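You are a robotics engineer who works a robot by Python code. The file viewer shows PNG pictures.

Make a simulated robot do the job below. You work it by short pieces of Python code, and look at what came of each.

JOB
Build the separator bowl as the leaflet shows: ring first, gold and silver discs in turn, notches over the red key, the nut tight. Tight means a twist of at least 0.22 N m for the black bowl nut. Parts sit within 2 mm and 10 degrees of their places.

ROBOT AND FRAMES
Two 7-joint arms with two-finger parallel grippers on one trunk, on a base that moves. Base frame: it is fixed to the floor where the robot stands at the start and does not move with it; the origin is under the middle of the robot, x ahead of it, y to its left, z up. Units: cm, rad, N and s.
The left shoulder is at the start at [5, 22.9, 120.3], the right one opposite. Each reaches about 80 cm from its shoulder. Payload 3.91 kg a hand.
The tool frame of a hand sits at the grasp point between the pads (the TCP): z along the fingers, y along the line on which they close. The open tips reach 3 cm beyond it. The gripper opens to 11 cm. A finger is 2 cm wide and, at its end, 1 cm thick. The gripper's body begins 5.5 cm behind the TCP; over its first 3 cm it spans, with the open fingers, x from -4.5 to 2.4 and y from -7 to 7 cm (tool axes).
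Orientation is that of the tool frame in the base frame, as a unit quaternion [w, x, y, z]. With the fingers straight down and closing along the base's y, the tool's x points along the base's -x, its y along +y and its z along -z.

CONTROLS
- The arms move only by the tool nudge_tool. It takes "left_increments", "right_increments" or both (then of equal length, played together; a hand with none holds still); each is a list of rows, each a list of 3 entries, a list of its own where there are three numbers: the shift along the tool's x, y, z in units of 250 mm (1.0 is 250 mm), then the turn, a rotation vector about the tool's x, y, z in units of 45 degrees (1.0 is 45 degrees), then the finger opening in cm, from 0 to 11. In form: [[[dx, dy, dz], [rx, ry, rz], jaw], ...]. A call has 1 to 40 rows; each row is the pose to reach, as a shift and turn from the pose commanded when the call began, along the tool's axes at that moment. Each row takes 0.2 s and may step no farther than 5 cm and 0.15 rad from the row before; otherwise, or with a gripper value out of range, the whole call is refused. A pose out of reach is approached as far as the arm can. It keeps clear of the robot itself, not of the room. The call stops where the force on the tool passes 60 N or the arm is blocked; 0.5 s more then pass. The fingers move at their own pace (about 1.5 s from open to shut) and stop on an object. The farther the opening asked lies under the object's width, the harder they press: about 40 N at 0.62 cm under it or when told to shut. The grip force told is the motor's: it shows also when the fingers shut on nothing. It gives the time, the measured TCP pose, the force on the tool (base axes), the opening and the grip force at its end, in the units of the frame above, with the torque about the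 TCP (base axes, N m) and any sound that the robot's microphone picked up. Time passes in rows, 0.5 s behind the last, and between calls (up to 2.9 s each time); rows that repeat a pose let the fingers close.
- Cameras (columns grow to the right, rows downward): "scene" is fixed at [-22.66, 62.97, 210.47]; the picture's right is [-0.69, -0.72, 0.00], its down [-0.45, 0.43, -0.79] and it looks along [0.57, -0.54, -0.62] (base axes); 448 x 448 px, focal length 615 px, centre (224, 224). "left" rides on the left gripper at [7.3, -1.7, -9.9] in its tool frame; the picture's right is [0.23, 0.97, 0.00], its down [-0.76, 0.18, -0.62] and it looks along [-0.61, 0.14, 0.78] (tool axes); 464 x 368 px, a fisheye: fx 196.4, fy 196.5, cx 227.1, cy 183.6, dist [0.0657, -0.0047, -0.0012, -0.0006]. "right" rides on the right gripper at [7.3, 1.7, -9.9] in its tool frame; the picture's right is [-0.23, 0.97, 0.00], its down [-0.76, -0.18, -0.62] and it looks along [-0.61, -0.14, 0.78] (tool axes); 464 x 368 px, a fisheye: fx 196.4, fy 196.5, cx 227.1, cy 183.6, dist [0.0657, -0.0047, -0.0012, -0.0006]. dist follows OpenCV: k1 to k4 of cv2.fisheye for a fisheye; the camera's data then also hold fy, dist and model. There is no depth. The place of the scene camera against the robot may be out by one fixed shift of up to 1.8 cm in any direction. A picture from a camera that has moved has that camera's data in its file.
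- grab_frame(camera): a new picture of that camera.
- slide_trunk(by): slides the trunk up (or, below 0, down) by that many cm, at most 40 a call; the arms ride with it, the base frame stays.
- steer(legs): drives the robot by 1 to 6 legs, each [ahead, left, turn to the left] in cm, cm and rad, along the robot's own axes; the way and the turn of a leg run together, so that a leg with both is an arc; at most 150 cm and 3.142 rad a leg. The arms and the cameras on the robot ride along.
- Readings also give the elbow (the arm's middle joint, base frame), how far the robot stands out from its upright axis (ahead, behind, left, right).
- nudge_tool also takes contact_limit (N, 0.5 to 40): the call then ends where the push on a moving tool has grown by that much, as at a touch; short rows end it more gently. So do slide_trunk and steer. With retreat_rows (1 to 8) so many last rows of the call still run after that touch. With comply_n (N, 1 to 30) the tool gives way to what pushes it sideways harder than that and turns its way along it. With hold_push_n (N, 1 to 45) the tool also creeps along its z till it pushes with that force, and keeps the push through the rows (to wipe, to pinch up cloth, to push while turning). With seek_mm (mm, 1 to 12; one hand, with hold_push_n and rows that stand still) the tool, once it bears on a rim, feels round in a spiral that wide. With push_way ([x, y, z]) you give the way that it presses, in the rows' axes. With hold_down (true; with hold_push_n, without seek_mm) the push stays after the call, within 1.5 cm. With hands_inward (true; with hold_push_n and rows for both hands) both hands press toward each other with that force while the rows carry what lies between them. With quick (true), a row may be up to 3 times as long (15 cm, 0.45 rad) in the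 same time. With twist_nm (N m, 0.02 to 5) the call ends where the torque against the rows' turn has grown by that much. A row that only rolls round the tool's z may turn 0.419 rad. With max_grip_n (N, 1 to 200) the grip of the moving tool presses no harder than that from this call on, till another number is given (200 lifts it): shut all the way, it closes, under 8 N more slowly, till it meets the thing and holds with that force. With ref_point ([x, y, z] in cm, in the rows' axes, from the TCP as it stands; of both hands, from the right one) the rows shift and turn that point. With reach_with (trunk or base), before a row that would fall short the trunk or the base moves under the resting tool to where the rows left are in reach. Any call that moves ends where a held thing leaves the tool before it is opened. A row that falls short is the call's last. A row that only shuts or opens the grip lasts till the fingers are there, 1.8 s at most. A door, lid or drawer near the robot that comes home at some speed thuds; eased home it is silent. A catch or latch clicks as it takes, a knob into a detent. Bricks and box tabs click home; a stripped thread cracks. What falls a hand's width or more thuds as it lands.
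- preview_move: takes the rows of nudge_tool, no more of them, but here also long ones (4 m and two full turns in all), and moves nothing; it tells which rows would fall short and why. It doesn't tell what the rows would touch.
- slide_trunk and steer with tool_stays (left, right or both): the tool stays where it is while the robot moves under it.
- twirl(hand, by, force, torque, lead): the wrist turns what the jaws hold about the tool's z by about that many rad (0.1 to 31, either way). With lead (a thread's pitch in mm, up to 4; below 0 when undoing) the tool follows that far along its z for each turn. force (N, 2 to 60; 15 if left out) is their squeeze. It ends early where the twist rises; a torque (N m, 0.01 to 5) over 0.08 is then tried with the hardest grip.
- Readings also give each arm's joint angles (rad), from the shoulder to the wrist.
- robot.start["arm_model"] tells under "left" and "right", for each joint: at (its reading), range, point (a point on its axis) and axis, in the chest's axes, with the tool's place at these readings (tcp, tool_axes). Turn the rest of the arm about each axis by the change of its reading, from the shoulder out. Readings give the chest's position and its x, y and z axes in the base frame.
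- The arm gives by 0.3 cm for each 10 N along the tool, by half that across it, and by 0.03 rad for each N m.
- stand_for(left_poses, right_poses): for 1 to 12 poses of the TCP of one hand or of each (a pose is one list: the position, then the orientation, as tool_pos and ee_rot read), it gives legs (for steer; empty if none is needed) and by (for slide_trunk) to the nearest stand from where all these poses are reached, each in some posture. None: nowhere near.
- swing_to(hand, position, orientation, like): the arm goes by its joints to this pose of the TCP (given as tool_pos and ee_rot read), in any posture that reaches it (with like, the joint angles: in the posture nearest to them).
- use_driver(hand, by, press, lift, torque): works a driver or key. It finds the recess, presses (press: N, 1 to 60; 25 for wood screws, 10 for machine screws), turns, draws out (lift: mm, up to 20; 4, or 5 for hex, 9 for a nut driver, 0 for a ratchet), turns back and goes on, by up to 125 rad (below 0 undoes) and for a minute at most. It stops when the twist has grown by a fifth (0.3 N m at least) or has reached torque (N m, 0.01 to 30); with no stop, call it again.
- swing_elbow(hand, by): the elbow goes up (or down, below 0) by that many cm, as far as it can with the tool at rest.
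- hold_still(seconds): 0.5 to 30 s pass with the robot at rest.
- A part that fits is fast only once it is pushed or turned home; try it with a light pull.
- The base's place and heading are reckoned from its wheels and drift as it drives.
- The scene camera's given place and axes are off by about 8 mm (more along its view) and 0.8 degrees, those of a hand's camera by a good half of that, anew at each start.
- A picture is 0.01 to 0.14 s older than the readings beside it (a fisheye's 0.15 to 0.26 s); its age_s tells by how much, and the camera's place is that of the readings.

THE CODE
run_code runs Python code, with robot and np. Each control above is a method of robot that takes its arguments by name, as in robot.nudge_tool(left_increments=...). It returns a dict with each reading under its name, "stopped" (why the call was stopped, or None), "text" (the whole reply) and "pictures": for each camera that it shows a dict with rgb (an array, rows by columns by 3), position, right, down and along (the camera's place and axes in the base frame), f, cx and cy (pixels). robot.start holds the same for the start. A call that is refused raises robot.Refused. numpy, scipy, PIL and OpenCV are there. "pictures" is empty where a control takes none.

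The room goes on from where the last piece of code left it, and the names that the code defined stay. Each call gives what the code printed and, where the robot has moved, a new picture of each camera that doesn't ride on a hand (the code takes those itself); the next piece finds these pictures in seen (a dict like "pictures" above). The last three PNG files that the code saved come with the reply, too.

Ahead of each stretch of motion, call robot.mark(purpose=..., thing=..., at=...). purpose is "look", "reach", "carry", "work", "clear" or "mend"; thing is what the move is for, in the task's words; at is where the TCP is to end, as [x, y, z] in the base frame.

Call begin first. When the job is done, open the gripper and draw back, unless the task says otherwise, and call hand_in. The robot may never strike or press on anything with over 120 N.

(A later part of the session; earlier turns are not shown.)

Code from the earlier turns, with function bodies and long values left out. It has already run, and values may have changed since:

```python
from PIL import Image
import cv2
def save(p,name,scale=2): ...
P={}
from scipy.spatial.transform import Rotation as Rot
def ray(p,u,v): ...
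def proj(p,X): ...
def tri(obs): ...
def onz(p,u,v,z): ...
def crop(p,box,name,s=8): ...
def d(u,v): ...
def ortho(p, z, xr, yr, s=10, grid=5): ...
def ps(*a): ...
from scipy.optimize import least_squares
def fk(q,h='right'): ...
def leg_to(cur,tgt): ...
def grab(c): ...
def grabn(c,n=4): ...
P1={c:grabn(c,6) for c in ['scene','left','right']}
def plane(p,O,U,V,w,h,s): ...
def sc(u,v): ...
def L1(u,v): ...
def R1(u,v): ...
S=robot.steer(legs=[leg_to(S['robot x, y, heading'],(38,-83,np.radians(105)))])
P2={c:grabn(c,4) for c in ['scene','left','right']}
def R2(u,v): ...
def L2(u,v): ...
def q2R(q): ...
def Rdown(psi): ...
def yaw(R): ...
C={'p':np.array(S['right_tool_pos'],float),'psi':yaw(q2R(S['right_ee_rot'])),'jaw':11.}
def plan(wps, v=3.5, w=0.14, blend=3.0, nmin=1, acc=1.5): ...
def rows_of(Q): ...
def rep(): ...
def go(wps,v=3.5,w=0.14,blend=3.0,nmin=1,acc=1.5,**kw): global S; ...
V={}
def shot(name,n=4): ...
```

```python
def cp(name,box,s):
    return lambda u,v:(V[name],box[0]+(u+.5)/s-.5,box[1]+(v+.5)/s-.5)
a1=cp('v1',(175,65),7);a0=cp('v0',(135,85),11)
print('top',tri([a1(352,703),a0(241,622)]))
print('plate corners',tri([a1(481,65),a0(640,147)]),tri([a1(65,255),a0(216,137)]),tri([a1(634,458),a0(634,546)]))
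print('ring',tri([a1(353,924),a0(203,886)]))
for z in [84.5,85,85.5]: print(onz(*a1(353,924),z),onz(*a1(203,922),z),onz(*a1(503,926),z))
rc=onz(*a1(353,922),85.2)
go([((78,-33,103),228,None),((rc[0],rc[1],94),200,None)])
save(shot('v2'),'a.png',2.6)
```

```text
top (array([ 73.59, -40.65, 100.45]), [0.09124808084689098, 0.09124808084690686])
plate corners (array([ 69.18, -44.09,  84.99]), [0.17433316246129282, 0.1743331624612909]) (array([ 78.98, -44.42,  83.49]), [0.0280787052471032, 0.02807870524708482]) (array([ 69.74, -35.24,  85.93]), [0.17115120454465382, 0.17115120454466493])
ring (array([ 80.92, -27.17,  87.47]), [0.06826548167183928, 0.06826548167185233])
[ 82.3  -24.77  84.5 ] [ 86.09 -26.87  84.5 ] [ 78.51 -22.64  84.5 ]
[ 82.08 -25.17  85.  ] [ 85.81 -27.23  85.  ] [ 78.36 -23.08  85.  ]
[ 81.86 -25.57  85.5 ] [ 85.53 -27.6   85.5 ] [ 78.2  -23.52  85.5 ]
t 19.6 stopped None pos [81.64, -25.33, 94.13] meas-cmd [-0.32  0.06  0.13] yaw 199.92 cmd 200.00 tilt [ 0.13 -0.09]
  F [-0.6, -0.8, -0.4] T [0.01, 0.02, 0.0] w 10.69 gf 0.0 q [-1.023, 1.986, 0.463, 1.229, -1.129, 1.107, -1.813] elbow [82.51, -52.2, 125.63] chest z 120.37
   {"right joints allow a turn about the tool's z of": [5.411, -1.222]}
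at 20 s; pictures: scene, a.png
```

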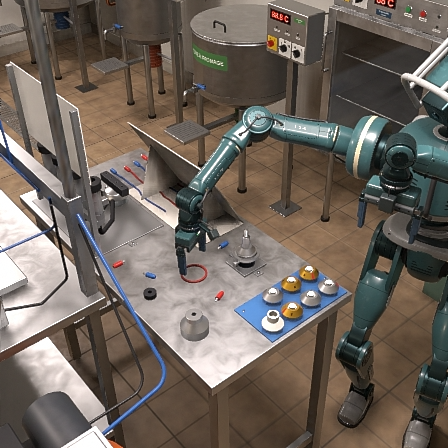

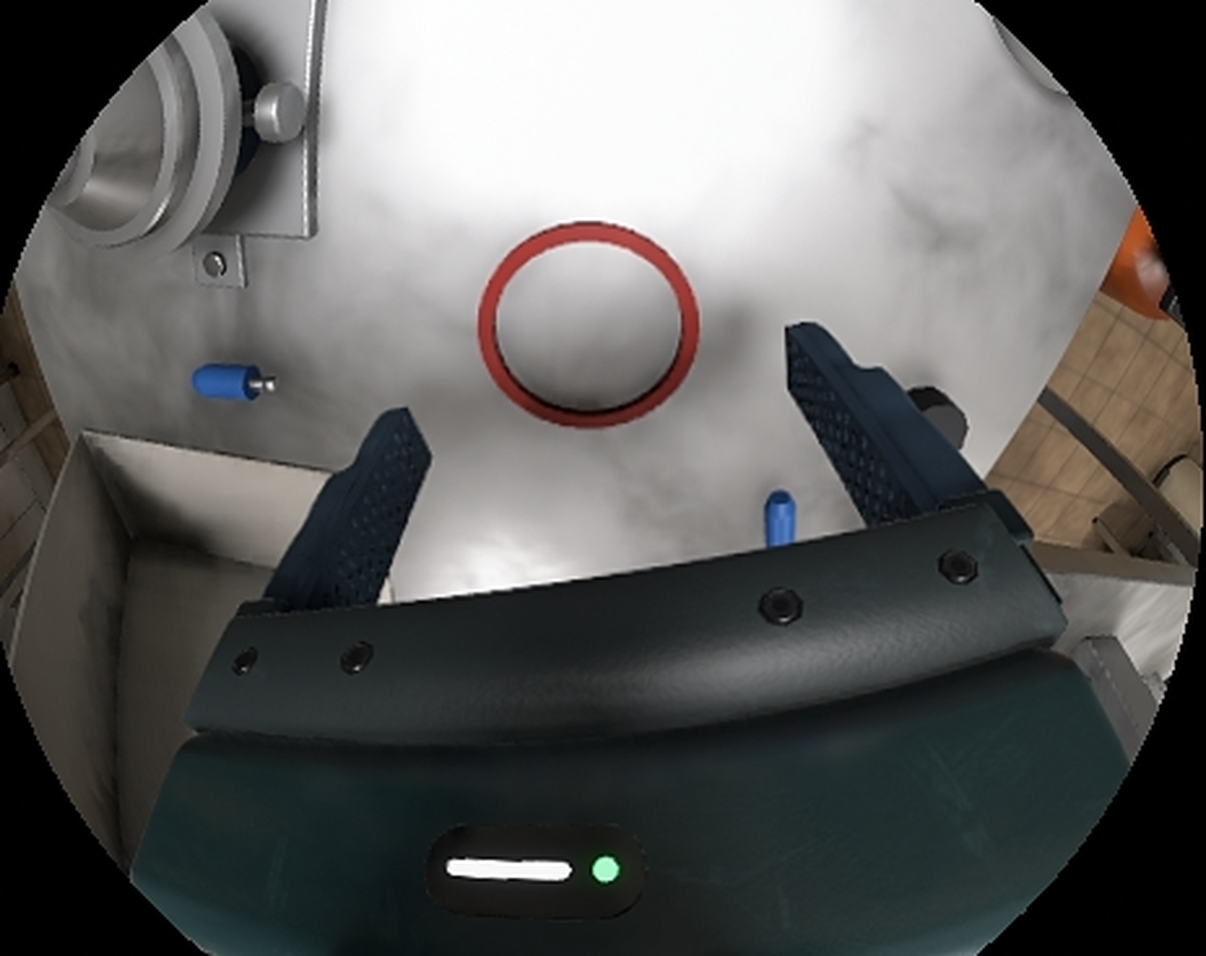

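```python
for k,p in V.items():
    print(k,p['tR'].T@(p['position']-p['tp']),p['tR'].T@p['right'],p['tR'].T@p['down'],p['tR'].T@p['along'])
def gcrop(p,box,name,s=8,pts=None,gam=1.0,step=10):
    a=p['rgb'] if gam==1 else (255*(p['rgb']/255.)**gam).astype('u1')
    im=np.array(Image.fromarray(a).crop(box).resize(((box[2]-box[0])*s,(box[3]-box[1])*s),Image.BICUBIC))
    if pts is not None:
        for i,q in enumerate(pts):
            col=[(0,255,0),(255,0,255),(0,255,255),(255,128,0)][i%4]
            for u,v in np.atleast_2d(q):
                if np.isfinite(u+v): cv2.circle(im,(int(round((u-box[0]+.5)*s-.5)),int(round((v-box[1]+.5)*s-.5))),1,col,-1)
    if name: Image.fromarray(im).save(name)
    return im
p=V['v2'];w=p['w']/2
F=np.array([[sx*1,sy*w,z] for sx in(-1,1) for sy in(-1,1) for z in np.arange(-3,3.01,.25)])
gcrop(p,(130,70,340,230),'a.png',6,[proj(p,p['tp']+F@p['tR'].T)],gam=.6)
gcrop(p,(0,0,150,180),'b.png',7)
gcrop(V['v1'],(80,65,290,225),'c.png',6)
```

```text
v0 [ 7.29  1.8  -9.9 ] [-0.23  0.97 -0.  ] [-0.76 -0.18 -0.62] [-0.61 -0.14  0.78]
v1 [ 7.25  1.82 -9.97] [-0.23  0.97 -0.  ] [-0.76 -0.18 -0.62] [-0.61 -0.14  0.78]
v2 [ 7.23  1.71 -9.8 ] [-0.23  0.97 -0.  ] [-0.76 -0.18 -0.62] [-0.61 -0.14  0.78]
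at 20 s; pictures: a.png, b.png, c.png
```

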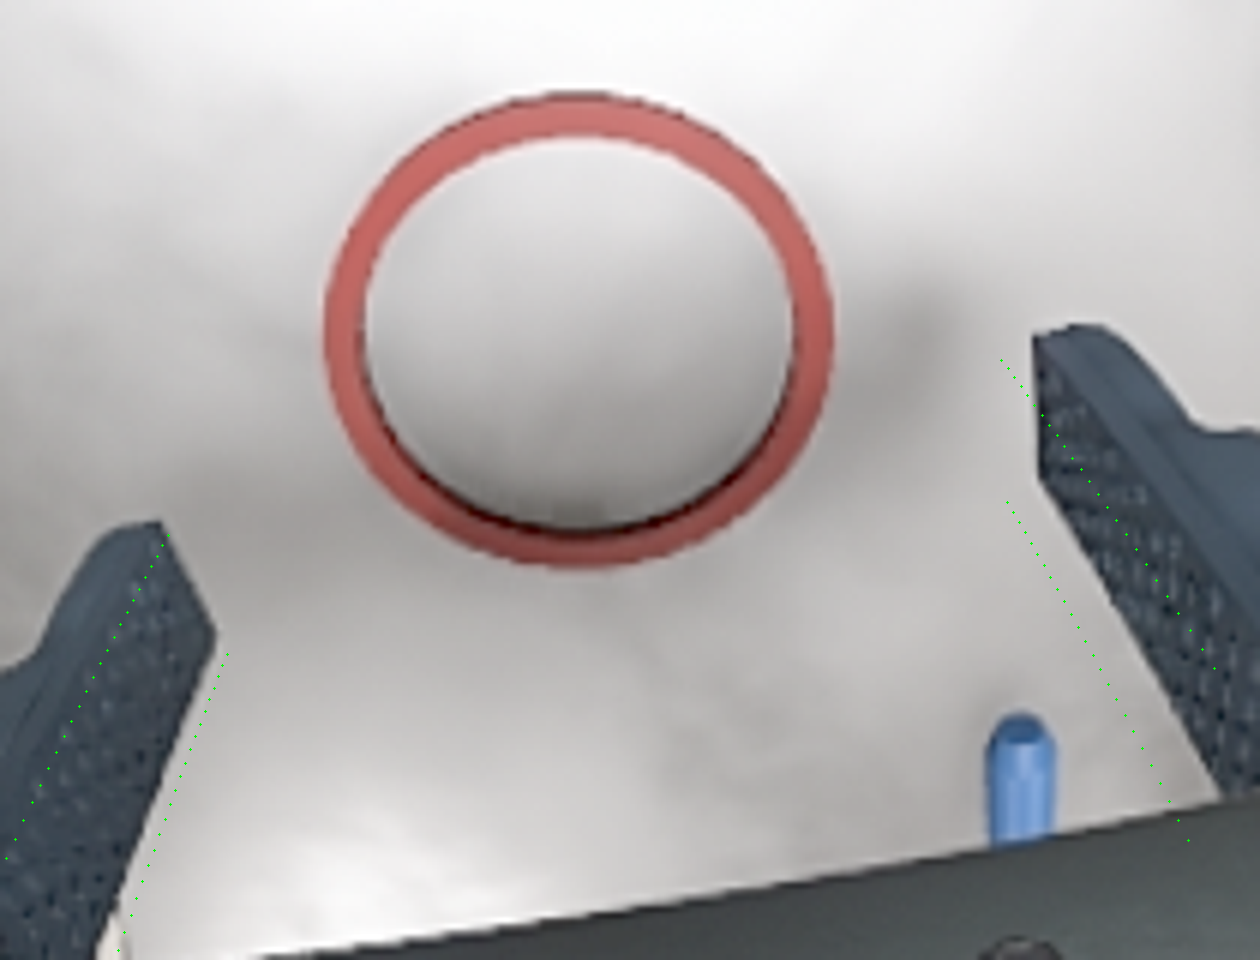

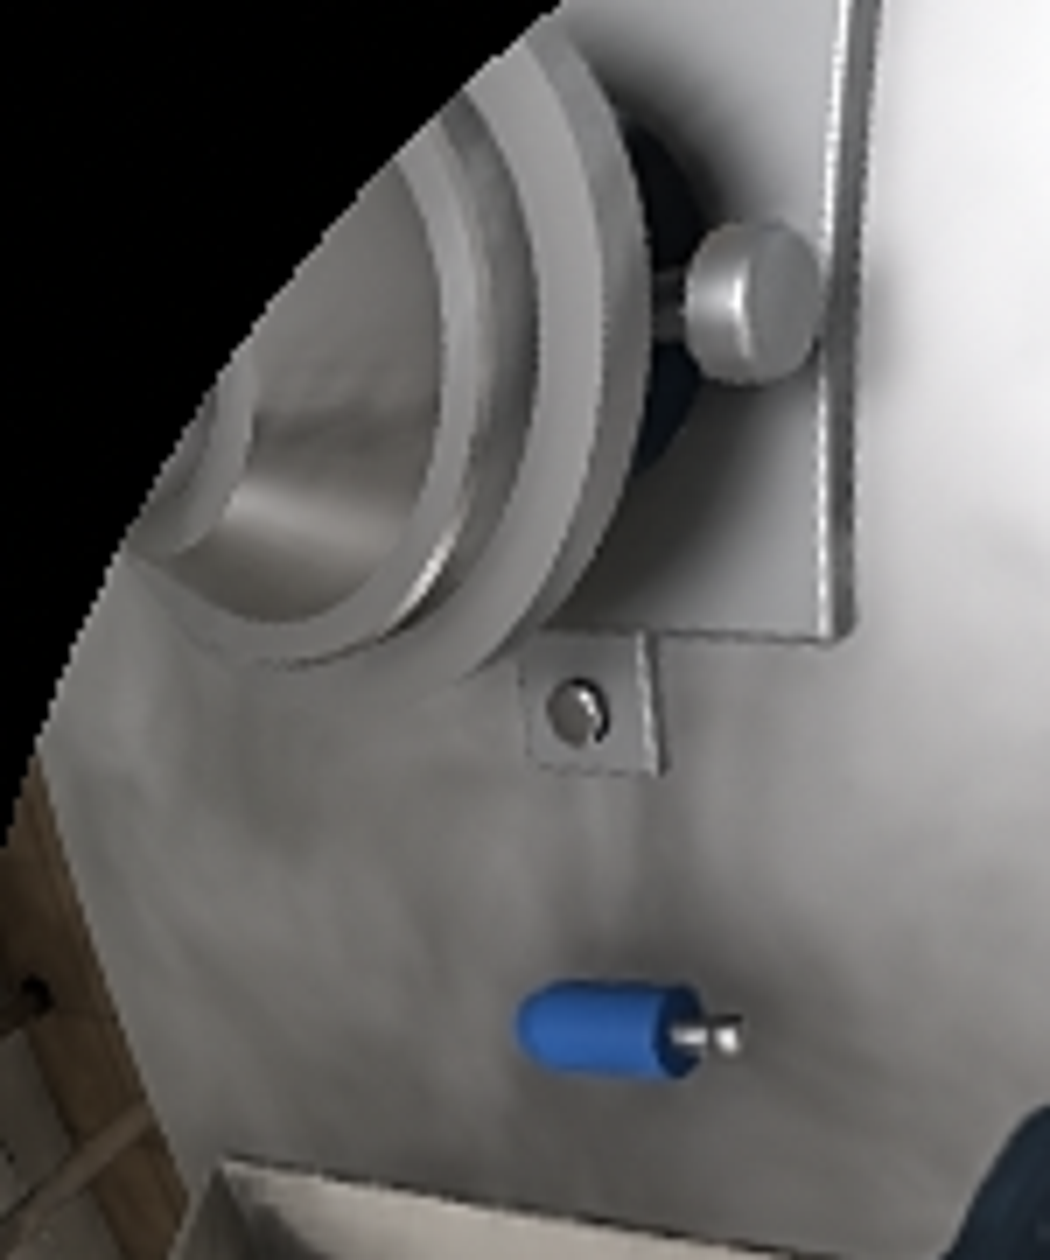

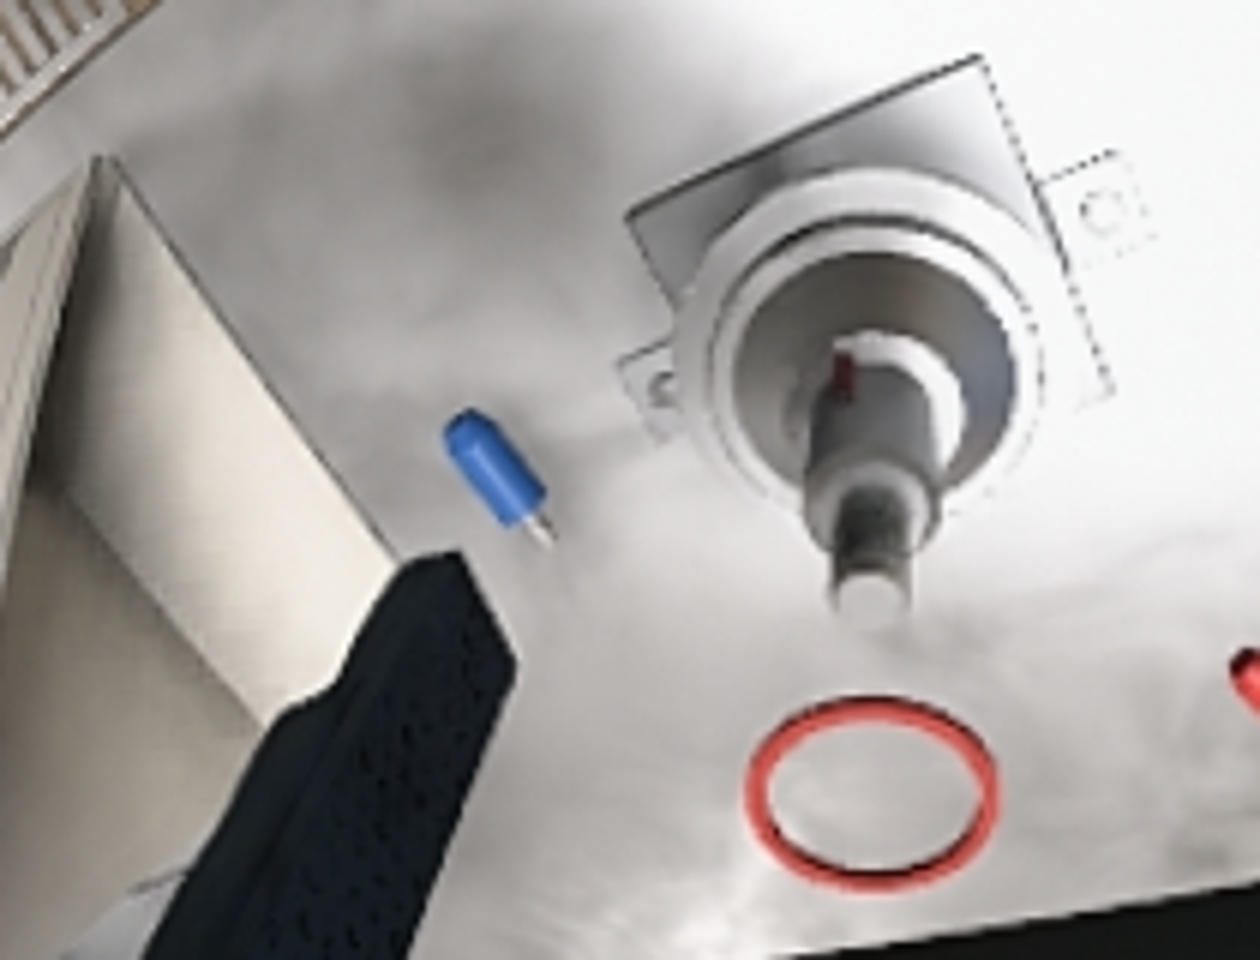

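```python
np.set_printoptions(precision=4,suppress=True)
for p in [P['right'],P1['right'],P2['right'],P['left'],P1['left'],P2['left']]: print(p['position'],p['right'][2],p['down'][2],p['along'][2])
r=robot.grab_frame(camera='right');print(r['text'])
for k,p in V.items():
    R=Rdown(p['cpsi']);print(k,R.T@(p['position']-p['cp']),R.T@p['right'],R.T@p['down'],R.T@p['along'])
```

```text
[ 19.86 -29.91 130.29] 0.0002 0.624 -0.7814
[ 93.23 -74.14 130.3 ] 0.0021 0.6231 -0.7821
[ 61.8  -55.44 130.31] 0.0018 0.6224 -0.7827
[ 34.21  -5.11 134.18] -0.0005 0.6237 -0.7817
[ 69.8  -57.62 134.07] 0.0012 0.6223 -0.7827
[ 34.22 -47.8  134.16] 0.0012 0.6222 -0.7828
taken
v0 [ 7.2917  1.8015 -9.9   ] [-0.2266  0.974  -0.0018] [-0.7621 -0.1784 -0.6224] [-0.6066 -0.1396  0.7827]
v1 [ 7.4079  1.7213 -9.8   ] [-0.2252  0.9744 -0.0019] [-0.7611 -0.1771 -0.624 ] [-0.6084 -0.1389  0.7814]
v2 [ 7.5162  1.9095 -9.91  ] [-0.2298  0.9733  0.0015] [-0.7612 -0.1787 -0.6234] [-0.6065 -0.1444  0.7819]
at 20 s; pictures: none, as the robot has not moved
```

```python
np.set_printoptions(precision=3,suppress=True,linewidth=160)
from scipy.ndimage import map_coordinates
def camR(p):
    M=np.c_[p['right'],p['down'],p['along']];u,_,vt=np.linalg.svd(M);return u@vt
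RC0=Rot.from_matrix([p['tR'].T@camR(p) for p in V.values()]).mean().as_matrix()
TC0=np.array([7.26,1.72,-9.88])
def toolpose(p):
    R=camR(p)@RC0.T;return p['position']-R@TC0,R
PAR={};PRI={}
def par(k,v,s=None):
    PAR[k]=np.atleast_1d(np.array(v,float))
    if s is not None: PRI[k]=(PAR[k].copy(),np.array(s,float)*np.ones(len(PAR[k])))
par('ct',[0,0,0],.3);par('cr',[0,0,0],.005)
INTR={k:V['v0'][k] for k in ['f','fy','cx','cy','dist','model']}
def camtool(Q=None):
    Q=Q or PAR;R=Rot.from_rotvec(Q['cr']).as_matrix()@RC0
    return dict(INTR,position=TC0+Q['ct'],right=R[:,0],down=R[:,1],along=R[:,2])
def tpose(n,Q=None):
    Q=Q or PAR
    if 'T' not in V[n]: V[n]['T']=toolpose(V[n])
    t,R=V[n]['T']
    if 'd'+n in Q: e=Q['d'+n];t=t+e[:3];R=Rot.from_rotvec(e[3:]).as_matrix()@R
    return t,R
def cam(n,Q=None):
    c=camtool(Q)
    if n is None: return c
    t,R=tpose(n,Q)
    return dict(INTR,rgb=V[n]['rgb'],position=t+R@c['position'],right=R@c['right'],down=R@c['down'],along=R@c['along'])
def addview(n): par('d'+n,np.zeros(6),[.04]*3+[.001]*3)
OBS={}
def obs(key,n,fn,uv,nrm=None,s=.5): OBS[key]=(n,fn,np.atleast_2d(uv),nrm,s)
def resid(Q,keys):
    cs={};out=[]
    for k in keys:
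        n,fn,uv,nrm,s=OBS[k]
        if n not in cs: cs[n]=cam(n,Q)
        e=proj(cs[n],fn(Q))-uv
        out.append((e.ravel() if nrm is None else (e*nrm).sum(1))/s)
    return out
SD={}
def solve(free=None,keys=None,show=True):
    free=free or list(PAR);keys=keys or list(OBS)
    ix=np.cumsum([0]+[len(PAR[k]) for k in free])
    def un(x):
        Q=dict(PAR)
        for i,k in enumerate(free): Q[k]=x[ix[i]:ix[i+1]]
        return Q
    def f(x):
        Q=un(x);return np.concatenate(resid(Q,keys)+[(Q[k]-PRI[k][0])/PRI[k][1] for k in free if k in PRI])
    r=least_squares(f,np.concatenate([PAR[k] for k in free]),loss='soft_l1',f_scale=1.5,x_scale='jac',max_nfev=30)
    PAR.update(un(r.x));sd=np.sqrt(np.abs(np.diag(np.linalg.pinv(r.jac.T@r.jac))))
    for i,k in enumerate(free):
        SD[k]=sd[ix[i]:ix[i+1]]
        if show is True or (show and k in show): print(k,PAR[k],'+-',SD[k])
def rms(keys=None):
    keys=keys or list(OBS);print({k:round(float(np.sqrt(np.mean(r**2))*OBS[k][4]),2) for k,r in zip(keys,resid(PAR,keys))})
def px(box,s,*uv): return (np.array(uv,float)+.5)/s-.5+np.array(box[:2])
for n in V: addview(n)
par('fin',[1,3,0],[.05,.05,.08])
def finfn(w): return lambda Q:np.array([[sx*Q['fin'][0],sy*(w/2+Q['fin'][2]),Q['fin'][1]] for sy in(-1,1) for sx in(1,-1)])
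obs('fin2',None,finfn(10.69),px((130,70),6,(161,521),(217,634),(1033,335),(1039,477)),s=.3)
def point(name,*ob):
    X,_=tri([(cam(n),*uv[0]) for n,uv in ob]);par(name,X)
    for n,uv in ob: obs(name+n,n,(lambda Q,name=name:Q[name]),uv,s=.5)
point('screw',('v1',px((80,65),6,(664,390))),('v2',px((0,0),7,(573,713))),('v0',px((135,85),11,(170,330))))
point('tab',('v1',px((80,65),6,(660,441))),('v2',px((0,0),7,(657,774))))
point('easel',('v1',px((80,65),6,(108,157))),('v2',px((0,0),7,(225,1160))),('v0',px((0,0),2.4,(257,154))))
point('plug',('v1',px((80,65),6,(547,541))),('v2',px((0,0),7,(727,1034))))
point('pc1',('v1',px((175,65),7,(481,65))),('v0',px((135,85),11,(640,147))))
point('pc2',('v1',px((175,65),7,(65,255))),('v0',px((135,85),11,(216,137))))
point('pc3',('v1',px((175,65),7,(634,458))),('v0',px((135,85),11,(634,546))))
point('top',('v1',px((175,65),7,(352,703))),('v0',px((135,85),11,(241,622))))
point('ringc',('v1',px((175,65),7,(353,934))),('v2',px((130,70),6,(580,346))));OBS['ringcv1']=OBS['ringcv1'][:4]+(2,);OBS['ringcv2']=OBS['ringcv2'][:4]+(2,)
solve();rms()
```

```text
ct [-0.442 -0.224  0.398] +- [0.115 0.05  0.182]
cr [ 0.003 -0.002 -0.   ] +- [0.003 0.004 0.003]
dv0 [ 0.015  0.017  0.011  0.    -0.     0.   ] +- [0.041 0.04  0.04  0.001 0.001 0.001]
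dv1 [-0.055 -0.019 -0.024 -0.     0.     0.   ] +- [0.05  0.041 0.043 0.001 0.001 0.001]
dv2 [ 0.029  0.002  0.012 -0.    -0.     0.   ] +- [0.044 0.04  0.041 0.001 0.001 0.001]
fin [0.943 2.992 0.076] +- [0.02  0.05  0.075]
screw [ 79.848 -40.329  86.274] +- [0.087 0.103 0.169]
tab [ 80.856 -39.139  86.1  ] +- [0.09  0.101 0.175]
easel [ 88.796 -53.272  85.983] +- [0.114 0.135 0.189]
plug [ 84.844 -38.428  86.714] +- [0.104 0.101 0.183]
pc1 [ 69.47  -43.607  84.754] +- [0.111 0.191 0.794]
pc2 [ 78.712 -44.253  84.928] +- [0.437 0.234 1.321]
pc3 [ 70.134 -34.299  84.653] +- [0.135 0.5   1.024]
top [ 74.701 -38.906  97.748] +- [0.418 0.687 1.229]
ringc [ 81.975 -25.537  85.945] +- [0.333 0.207 0.702]
{'fin2': 0.23, 'screwv1': 0.31, 'screwv2': 0.09, 'screwv0': 0.29, 'tabv1': 0.01, 'tabv2': 0.0, 'easelv1': 0.13, 'easelv2': 0.08, 'easelv0': 0.28, 'plugv1': 0.29, 'plugv2': 0.2, 'pc1v1': 0.08, 'pc1v0': 0.13, 'pc2v1': 0.18, 'pc2v0': 0.31, 'pc3v1': 0.1, 'pc3v0': 0.16, 'topv1': 0.11, 'topv0': 0.23, 'ringcv1': 0.2, 'ringcv2': 0.1}
at 20 s; pictures: none, as the robot has not moved
```

```python
def circ(c,z,r,th): 
    th=np.radians(th);return np.c_[c[0]+r*np.cos(th),c[1]+r*np.sin(th),np.full(len(th),z)]
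def chan(rgb,ch):
    a=rgb.astype(float)
    return {'g':a.mean(2),'G':a[...,1],'R':a[...,0],'B':a[...,2],'red':a[...,0]-a[...,1],'rb':a[...,0]-a[...,2]}[ch]
def edges(key,n,curve,th,ch='g',pol=0,rng=2.5,thr=8,s=.7,img=None):
    # curve(Q,th,dr)->3D points; pol=+1: channel rises outward
    c=cam(n);th=np.array(th,float);I=chan(V[img or n]['rgb'],ch);G=V[img or n]['rgb'].sum(2).astype(float)
    uv=proj(c,curve(PAR,th,0));t=proj(c,curve(PAR,th+.01,0))-uv;nr=np.c_[t[:,1],-t[:,0]];nr/=np.linalg.norm(nr,axis=1)[:,None]
    nr*=np.sign(((proj(c,curve(PAR,th,.01))-uv)*nr).sum(1))[:,None]
    o=np.arange(-rng,rng+.01,.1);keep=[];pts=[]
    for i in range(len(th)):
        q=uv[i]+o[:,None]*nr[i];tt=np.array([-nr[i,1],nr[i,0]])
        if q.min()<1 or q[:,0].max()>462 or map_coordinates(G,q.T[::-1],order=1).min()<12: continue
        g=sum(map_coordinates(I,(q+.6*nr[i]+k*tt).T[::-1],order=1)-map_coordinates(I,(q-.6*nr[i]+k*tt).T[::-1],order=1) for k in(-1,-.5,0,.5,1))/5
        g=np.abs(g) if pol==0 else g*pol
        j=g.argmax()
        if g[j]<thr or j in(0,len(o)-1): continue
        wv=np.clip(g-.6*g[j],0,None)*(np.abs(o-o[j])<1.2)
        keep.append(i);pts.append(uv[i]+(wv@o/wv.sum())*nr[i])
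    if not keep: OBS.pop(key,None);return
    tk=th[keep];obs(key,n,lambda Q:curve(Q,tk,0),np.array(pts),nr[keep],s)
def cv(cn,gn,zn=None):
    return lambda Q,th,dr:circ(Q[cn],Q[gn][1]+(Q[cn][2] if len(Q[cn])>2 else 0),Q[gn][0]+dr,th)
ar=np.arange
for k in ['ringcv1','ringcv2']: OBS.pop(k)
PAR.pop('ringc')
c2=cam('v2')
for uv in [(324,330),(835,330),(580,570),(580,137),(580,535)]: print(onz(c2,*px((130,70),6,uv)[0],86.0))
for uv in [(252,420),(440,380),(475,370),(492,360),(538,350),(603,330),(650,300)]:
    o,dd=ray(c2,*px((0,0),7,uv)[0]);print(uv,[(z,round(np.linalg.norm((o+dd*(z-o[2])/dd[2])[:2]-[74.4,-39.6]),2)) for z in (88,89,90,91,92)])
c1=cam('v1')
for z in (88,89,90,91,92):
    for nm,pp in [('flange',[(122,410),(360,194),(520,250),(160,292)]),('step',[(165,430),(360,263),(552,440),(205,565),(487,590)]),('cone',[(190,445),(360,294),(525,450),(470,562),(240,565)]),('ctop',[(250,480),(355,385),(462,485),(440,420)])]:
        X=np.array([onz(c1,*u,z) for u in px((175,65),7,*pp)])[:,:2]
        s_=np.linalg.lstsq(np.c_[2*X,np.ones(len(X))],(X**2).sum(1),rcond=None)[0];print(z,nm,s_[:2],round(np.sqrt(s_[2]+s_[:2]@s_[:2]),2),end=' | ')
    print()
```

```text
[ 82.074 -29.611  86.   ]
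[ 81.115 -21.577  86.   ]
[ 86.152 -25.05   86.   ]
[ 78.627 -25.924  86.   ]
[ 85.43  -25.134  86.   ]
(252, 420) [(88, np.float64(4.32)), (89, np.float64(3.19)), (90, np.float64(2.06)), (91, np.float64(0.98)), (92, np.float64(0.49))]
(440, 380) [(88, np.float64(0.83)), (89, np.float64(0.51)), (90, np.float64(1.21)), (91, np.float64(2.07)), (92, np.float64(2.96))]
(475, 370) [(88, np.float64(0.44)), (89, np.float64(0.88)), (90, np.float64(1.69)), (91, np.float64(2.54)), (92, np.float64(3.4))]
(492, 360) [(88, np.float64(0.39)), (89, np.float64(1.1)), (90, np.float64(1.93)), (91, np.float64(2.76)), (92, np.float64(3.61))]
(538, 350) [(88, np.float64(0.99)), (89, np.float64(1.76)), (90, np.float64(2.56)), (91, np.float64(3.35)), (92, np.float64(4.15))]
(603, 330) [(88, np.float64(1.94)), (89, np.float64(2.67)), (90, np.float64(3.41)), (91, np.float64(4.15)), (92, np.float64(4.88))]
(650, 300) [(88, np.float64(2.63)), (89, np.float64(3.32)), (90, np.float64(4.01)), (91, np.float64(4.7)), (92, np.float64(5.4))]
88 flange [ 74.66  -38.865] 4.68 | 88 step [ 74.987 -38.323] 3.92 | 88 cone [ 75.012 -38.385] 3.33 | 88 ctop [ 75.273 -37.872] 2.12 | 
89 flange [ 74.465 -39.22 ] 4.5 | 89 step [ 74.779 -38.698] 3.77 | 89 cone [ 74.803 -38.758] 3.2 | 89 ctop [ 75.053 -38.265] 2.04 | 
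90 flange [ 74.27  -39.574] 4.31 | 90 step [ 74.571 -39.074] 3.61 | 90 cone [ 74.593 -39.131] 3.07 | 90 ctop [ 74.834 -38.658] 1.95 | 
91 flange [ 74.074 -39.928] 4.13 | 91 step [ 74.362 -39.449] 3.46 | 91 cone [ 74.384 -39.504] 2.94 | 91 ctop [ 74.614 -39.052] 1.87 | 
92 flange [ 73.879 -40.282] 3.94 | 92 step [ 74.154 -39.825] 3.3 | 92 cone [ 74.175 -39.877] 2.81 | 92 ctop [ 74.394 -39.445] 1.79 |
at 20 s; pictures: none, as the robot has not moved
```

```python
par('rc',[82.05,-25.55]);par('ro',[4.15,86.0]);par('ri',[3.45]);par('rb',[85.5])
par('sp',[74.15,-39.85]);par('fl',[4.18,90.75]);par('stb',[3.35,90.75]);par('cb',[2.82,91.7]);par('ctp',[1.68,93.2]);par('stt',[3.35,91.5])
ring_o=cv('rc','ro');ring_i=lambda Q,th,dr:circ(Q['rc'],Q['ro'][1],Q['ri'][0]+dr,th)
ring_ib=lambda Q,th,dr:circ(Q['rc'],Q['rb'][0],Q['ri'][0]+dr,th);ring_ob=lambda Q,th,dr:circ(Q['rc'],Q['rb'][0],Q['ro'][0]+dr,th)
stb=lambda Q,th,dr:circ(Q['sp'],Q['fl'][1],Q['stt'][0]+dr,th);PAR.pop('stb')
def az(n,c): q=cam(n)['position'][:2]-c[:2];return np.degrees(np.arctan2(q[1],q[0]))
def fit0(rng):
    for n in ['v1','v2']:
        a=az(n,PAR['rc']);near=a+ar(-55,56,10);far=a+180+ar(-95,96,12)
        edges('ro'+n,n,ring_o,far,'G',1,rng,20);edges('ri'+n,n,ring_i,near,'G',-1,rng,20)
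        edges('rib'+n,n,ring_ib,a+180+ar(-60,61,12),'G',-1,rng,20);edges('rob'+n,n,ring_ob,a+ar(-40,41,10),'G',1,rng,20)
    edges('flv1','v1',cv('sp','fl'),ar(225,330,8),'g',-1,rng)
    edges('flv0','v0',cv('sp','fl'),ar(225,300,10),'g',-1,rng)
    edges('flv2','v2',cv('sp','fl'),ar(60,150,8),'g',-1,rng)
    edges('stbv2','v2',stb,ar(50,150,8),'g',1,rng)
    edges('stbv1','v1',stb,ar(220,280,10),'g',1,rng)
    edges('sttv1','v1',cv('sp','stt'),ar(220,280,10),'g',-1,rng)
    edges('cbv1','v1',cv('sp','cb'),ar(140,360,12),'g',1,rng)
    edges('cbv0','v0',cv('sp','cb'),ar(110,340,15),'g',1,rng)
    edges('cbv2','v2',cv('sp','cb'),np.r_[ar(0,31,10),ar(70,150,10)],'g',1,rng)
    edges('ctv1','v1',cv('sp','ctp'),ar(150,260,12),'g',-1,rng)
    edges('ctv0','v0',cv('sp','ctp'),ar(130,260,15),'g',-1,rng)
    edges('ctv2','v2',cv('sp','ctp'),ar(70,115,10),'g',-1,rng)
fit0(3);solve(show=False);fit0(1.8);solve();rms()
def over(n,box,name,s,curves,gam=1):
    c=cam(n);return gcrop(V[n],box,name,s,[np.vstack([proj(c,f(PAR,ar(0,360,5),0)) for f in curves])]+[np.vstack([o[2] for o in OBS.values() if o[0]==n]+[[0,0]])],gam)
base_c=[cv('sp','fl'),stb,cv('sp','stt'),cv('sp','cb'),cv('sp','ctp')]
over('v1',(175,65,285,225),'a.png',7,base_c+[ring_o,ring_i]);over('v2',(0,0,280,180),'b.png',5,base_c+[ring_o,ring_i,ring_ib]);
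```

```text
ct [-0.393 -0.169  0.342] +- [0.11  0.043 0.173]
cr [ 0.006 -0.003  0.001] +- [0.003 0.003 0.002]
dv0 [ 0.03   0.01   0.004  0.    -0.    -0.   ] +- [0.046 0.038 0.039 0.001 0.001 0.001]
dv1 [-0.153 -0.011 -0.001 -0.     0.     0.   ] +- [0.053 0.036 0.037 0.001 0.001 0.001]
dv2 [ 0.034  0.001 -0.003 -0.    -0.     0.   ] +- [0.048 0.039 0.038 0.001 0.001 0.001]
fin [0.948 2.992 0.107] +- [0.02  0.05  0.072]
screw [ 79.815 -40.344  86.346] +- [0.089 0.085 0.161]
tab [ 80.81  -39.152  86.169] +- [0.092 0.086 0.17 ]
easel [ 88.747 -53.314  86.086] +- [0.115 0.114 0.173]
plug [ 84.8   -38.444  86.791] +- [0.106 0.087 0.177]
pc1 [ 69.405 -43.744  85.566] +- [0.115 0.168 0.761]
pc2 [ 78.507 -44.356  85.535] +- [0.407 0.21  1.192]
pc3 [ 70.051 -34.776  85.737] +- [0.132 0.442 0.925]
top [ 74.187 -39.657  99.14 ] +- [0.358 0.575 1.032]
rc [ 81.971 -25.577] +- [0.094 0.049]
ro [ 4.028 86.28 ] +- [0.033 0.183]
ri [3.44] +- [0.029]
rb [85.819] +- [0.183]
sp [ 74.145 -39.805] +- [0.079 0.071]
fl [ 4.162 90.739] +- [0.034 0.157]
cb [ 2.823 91.579] +- [0.018 0.147]
ctp [ 1.714 93.018] +- [0.036 0.152]
stt [ 3.349 91.833] +- [0.04  0.233]
{'fin2': 0.22, 'screwv1': 0.18, 'screwv2': 0.17, 'screwv0': 0.12, 'tabv1': 0.04, 'tabv2': 0.03, 'easelv1': 0.2, 'easelv2': 0.08, 'easelv0': 0.58, 'plugv1': 0.27, 'plugv2': 0.18, 'pc1v1': 0.17, 'pc1v0': 0.31, 'pc2v1': 0.0, 'pc2v0': 0.01, 'pc3v1': 0.07, 'pc3v0': 0.11, 'topv1': 0.04, 'topv0': 0.08, 'rov1': 0.16, 'riv1': 0.13, 'ribv1': 0.1, 'robv1': 0.08, 'rov2': 0.11, 'riv2': 0.08, 'ribv2': 0.11, 'robv2': 0.11, 'flv1': 0.28, 'flv0': 0.35, 'flv2': 0.14, 'stbv2': 0.11, 'stbv1': 0.15, 'sttv1': 0.18, 'cbv1': 0.14, 'cbv0': 0.18, 'cbv2': 0.15, 'ctv1': 0.22, 'ctv0': 0.37, 'ctv2': 0.36}
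at 20 s; pictures: a.png, b.png
```

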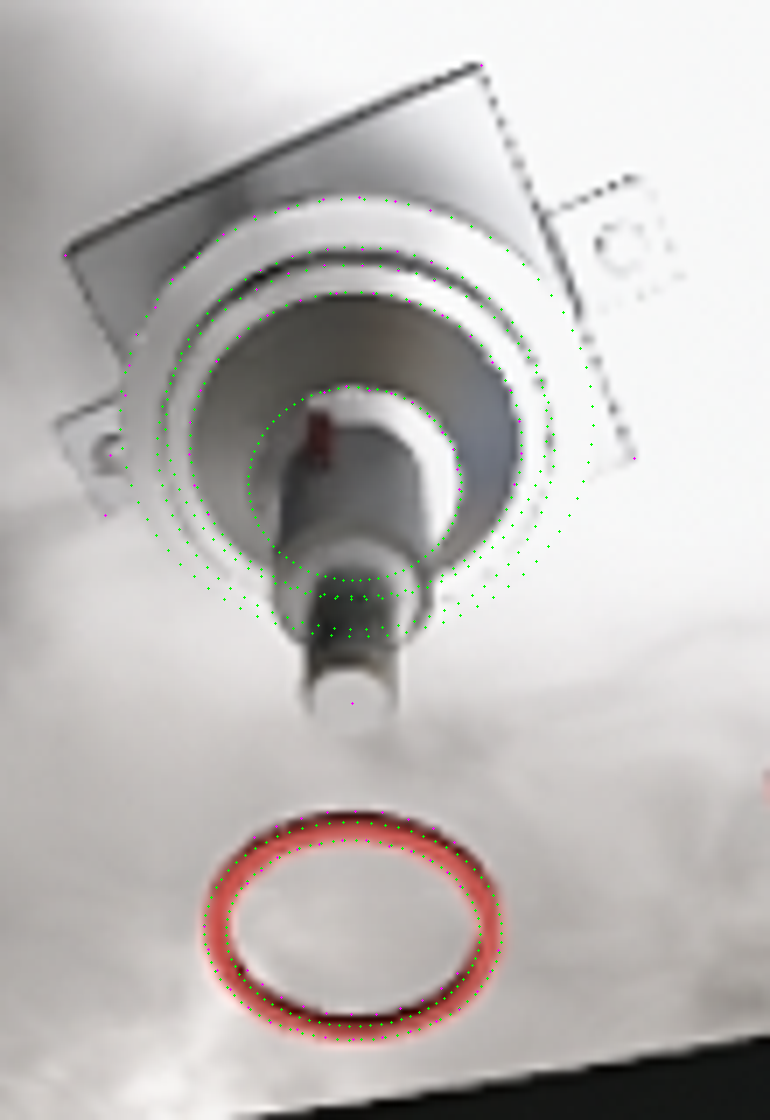

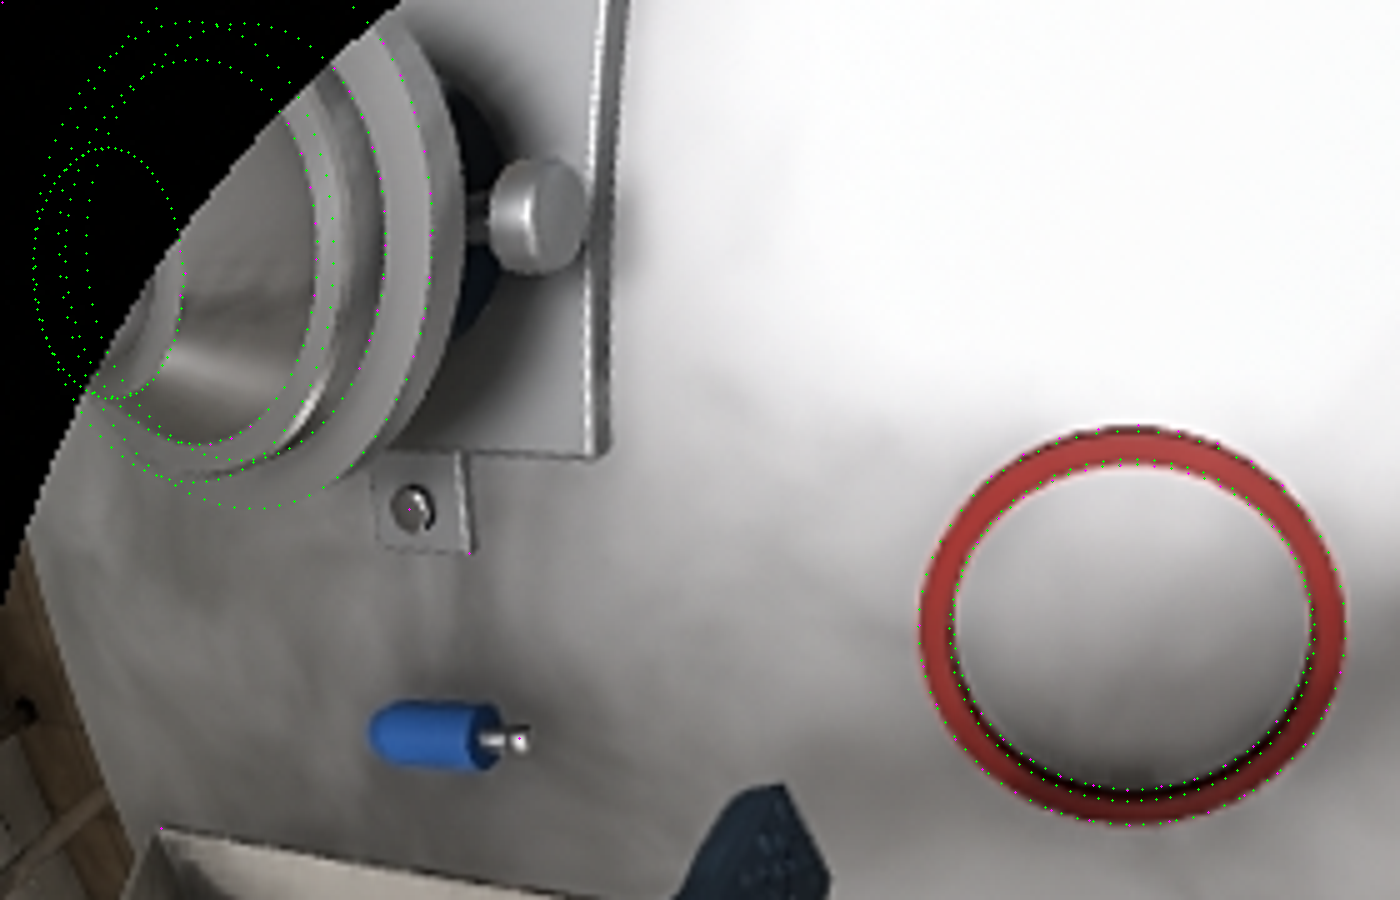

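```python
def now():
    t,R=toolpose(grab('right'));return t,R
def sync():
    t,R=now();dy=(yaw(R)-C['psi']+180)%360-180
    print('sync',t-C['p'],round(dy,2));C['p']=t.copy();C['psi']+=dy
print(now()[0],tpose('v2')[0])
sync()
robot.mark(purpose='reach',thing='ring',at=[81.97,-25.58,88.9])
go([((81.97,-25.58,89.35),200,9.2)],v=2.5)
p=shot('v3');save(p,'a.png',2.6);print(toolpose(p)[0])
```

```text
[ 81.666 -25.342  94.039] [ 81.7   -25.341  94.036]
sync [-0.29   0.052  0.039] -0.14
t 20.9 stopped None pos [82.24, -25.68, 89.33] meas-cmd [ 0.27 -0.1  -0.02] yaw 200.28 cmd 200.00 tilt [ 0.133 -0.093]
  F [-0.9, 0.6, -0.3] T [-0.04, -0.03, -0.05] w 9.11 gf 0.1 q [-1.131, 2.061, 0.356, 1.182, -0.972, 0.946, -1.895] elbow [81.45, -50.53, 124.89] chest z 120.29
   {"right joints allow a turn about the tool's z of": [5.411, -1.047]}
[ 82.085 -25.638  89.398]
at 21 s; pictures: scene, a.png
```

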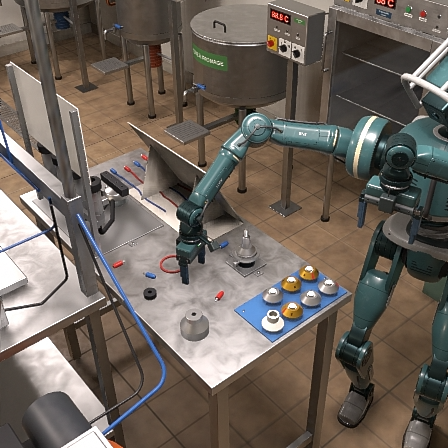

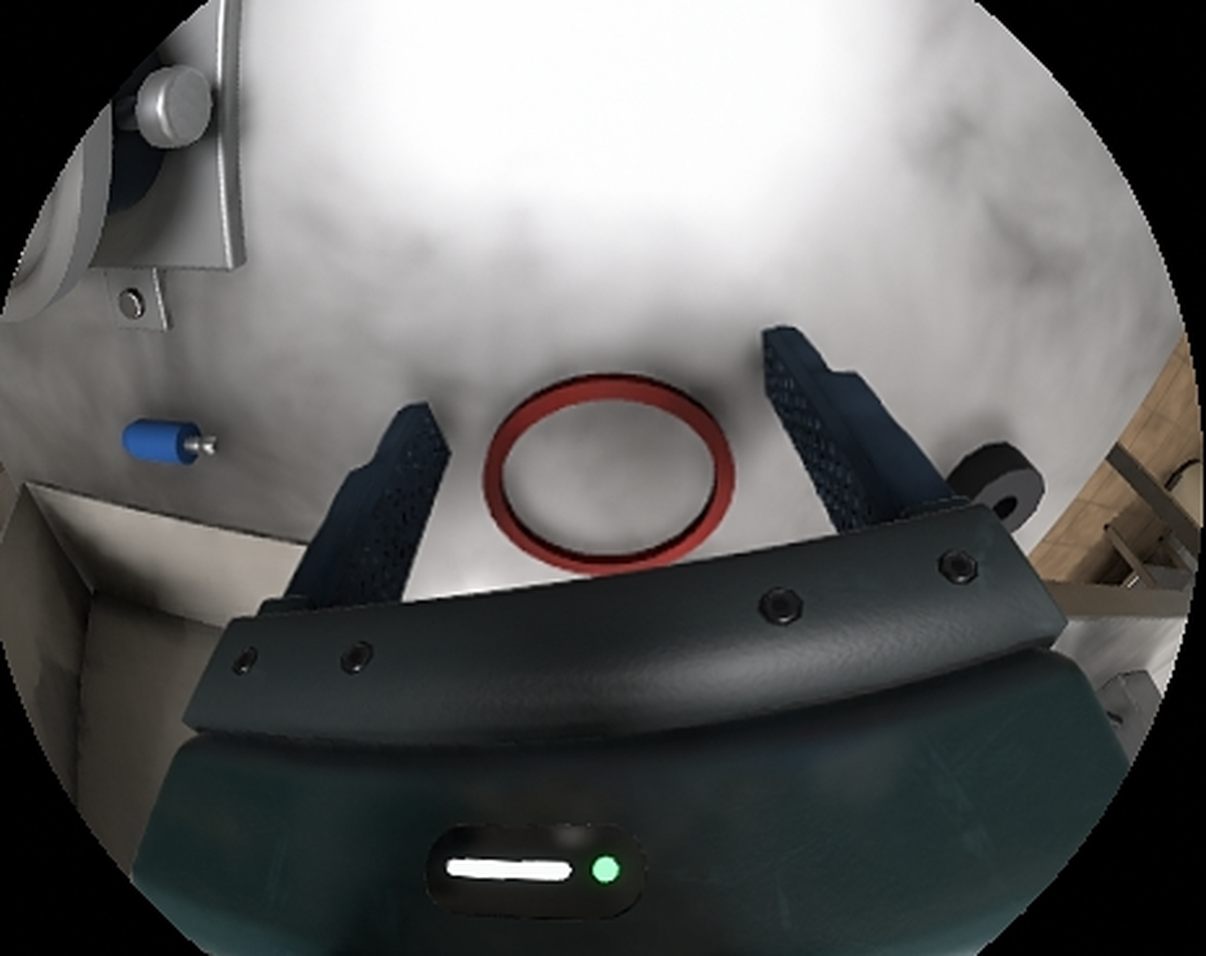

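```python
addview('v3')
def ringfit(n,rng,half=95):
    a=az(n,PAR['rc'])
    edges('ro'+n,n,ring_o,a+180+ar(-half,half+1,12),'G',1,rng,20);edges('ri'+n,n,ring_i,a+ar(-55,56,10),'G',-1,rng,20)
    edges('rib'+n,n,ring_ib,a+180+ar(-60,61,12),'G',-1,rng,20);edges('rob'+n,n,ring_ob,a+ar(-40,41,10),'G',1,rng,20)
ringfit('v3',3)
obs('screwv3','v3',lambda Q:Q['screw'],px((0,0),2.6,(130,303)),s=.7)
obs('easelv3','v3',lambda Q:Q['easel'],px((0,0),2.6,(24,483)),s=.7)
solve(show=['ct','cr','fin','rc','ro','ri','rb','sp','fl','dv1','dv2','dv3']);rms()
t,R=tpose('v3');print(t,R.T@(np.r_[PAR['rc'],PAR['rb']]-t))
gcrop(V['v3'],(140,110,330,235),'a.png',6,[proj(cam(None),finfn(9.11)(PAR)),proj(cam('v3'),ring_o(PAR,ar(0,360,5),0))],gam=.6);
```

```text
ct [-0.398 -0.147  0.353] +- [0.11  0.044 0.174]
cr [ 0.007 -0.003  0.002] +- [0.003 0.003 0.002]
dv1 [-0.122 -0.004  0.003 -0.     0.     0.   ] +- [0.054 0.036 0.037 0.001 0.001 0.001]
dv2 [ 0.07  -0.004  0.023 -0.    -0.     0.001] +- [0.057 0.037 0.039 0.001 0.001 0.001]
fin [0.947 2.992 0.104] +- [0.02  0.05  0.073]
rc [ 82.016 -25.587] +- [0.098 0.045]
ro [ 4.028 86.29 ] +- [0.032 0.179]
ri [3.439] +- [0.029]
rb [85.839] +- [0.18]
sp [ 74.183 -39.807] +- [0.08  0.072]
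fl [ 4.158 90.763] +- [0.034 0.158]
dv3 [-0.024 -0.001 -0.035  0.001  0.    -0.   ] +- [0.041 0.038 0.046 0.001 0.001 0.001]
{'fin2': 0.22, 'screwv1': 0.04, 'screwv2': 0.49, 'screwv0': 0.09, 'tabv1': 0.04, 'tabv2': 0.03, 'easelv1': 0.44, 'easelv2': 0.29, 'easelv0': 0.47, 'plugv1': 0.27, 'plugv2': 0.18, 'pc1v1': 0.17, 'pc1v0': 0.3, 'pc2v1': 0.01, 'pc2v0': 0.01, 'pc3v1': 0.05, 'pc3v0': 0.09, 'topv1': 0.05, 'topv0': 0.1, 'rov1': 0.15, 'riv1': 0.14, 'ribv1': 0.1, 'robv1': 0.08, 'rov2': 0.13, 'riv2': 0.08, 'ribv2': 0.13, 'robv2': 0.11, 'flv1': 0.28, 'flv0': 0.34, 'flv2': 0.15, 'stbv2': 0.13, 'stbv1': 0.16, 'sttv1': 0.18, 'cbv1': 0.15, 'cbv0': 0.18, 'cbv2': 0.16, 'ctv1': 0.22, 'ctv0': 0.37, 'ctv2': 0.37, 'rov3': 0.79, 'screwv3': 0.76, 'easelv3': 1.66}
[ 82.061 -25.639  89.363] [0.027 0.07  3.523]
at 21 s; pictures: a.png
```

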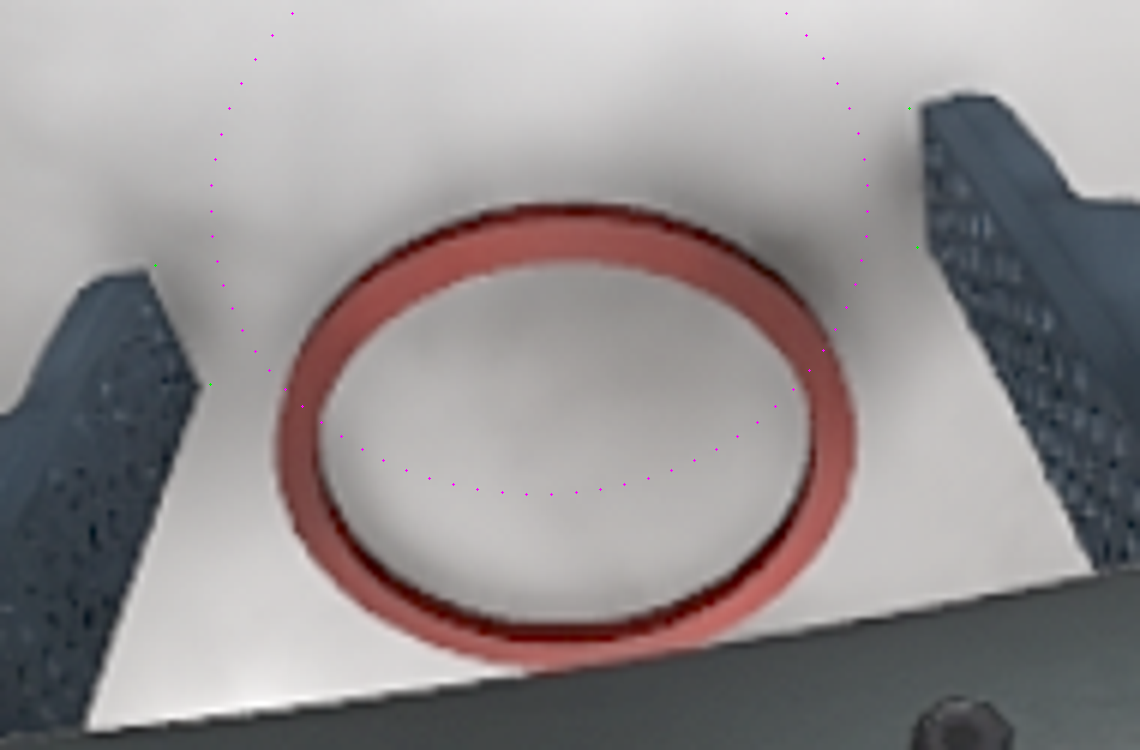

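```python
print(S['text'])
OBS.pop('rov3');OBS.pop('easelv3');solve(show=False)
p=shot('v3b');print(np.abs(p['rgb'].astype(int)-V['v3']['rgb']).max())
c3=cam('v3')
for z in [86.0,86.3,86.6]:
    X=np.array([onz(c3,*u,z) for u in px((140,110),6,(277,435),(856,430),(330,565),(450,648),(700,645),(810,555))])[:,:2]
    s_=np.linalg.lstsq(np.c_[2*X,np.ones(len(X))],(X**2).sum(1),rcond=None)[0];print(z,s_[:2],np.linalg.norm(X-s_[:2],axis=1))
ps_=grabn('scene');
Image.fromarray(np.hstack([gcrop(P2['scene'],(135,215,265,310),None,5),gcrop(ps_,(135,215,265,310),None,5)])).save('a.png')
save(p,'b.png',2.6)
```

```text
t: 20.9
left_tool_pos: [30.63, -41.33, 124.38]
left_ee_rot: [0.0, 0.793, -0.609, -0.001]
left_ft_force: [-0.3, 0.5, 0.6]
left_torque: [0.0, 0.0, 0.03]
left_width: 10.99
left_finger_force: 0.1
left_joint angles: [2.086, 0.103, -1.504, 1.325, -1.091, 1.796, -1.843]
left_elbow: [6.59, -57.57, 135.81]
right_tool_pos: [82.24, -25.68, 89.33]
right_ee_rot: [0.001, -0.176, 0.984, -0.001]
right_ft_force: [-0.9, 0.6, -0.3]
right_torque: [-0.04, -0.03, -0.05]
right_width: 9.11
right_finger_force: 0.1
right_joint angles: [-1.131, 2.061, 0.356, 1.182, -0.972, 0.946, -1.895]
right_elbow: [81.45, -50.53, 124.89]
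right joints allow a turn about the tool's z of: [5.411, -1.047]
trunk travel left (down, up): [-42.3, 8.0]
robot x, y, heading: [37.97, -82.55, 1.826]
stands out: [49.6, 29.5, 30.0, 61.8]
chest position: [37.97, -82.4, 120.29]
chest axes: [[-0.2563, 0.9666, 0.0001], [-0.9666, -0.2563, 0.0], [0.0, -0.0001, 1.0]]
7
86.0 [ 85.915 -24.614] [4.215 4.156 4.071 4.137 4.252 4.072]
86.3 [ 85.662 -24.658] [4.117 4.059 3.977 4.041 4.153 3.977]
86.6 [ 85.41  -24.703] [4.019 3.962 3.882 3.945 4.054 3.883]
at 21 s; pictures: a.png, b.png
```

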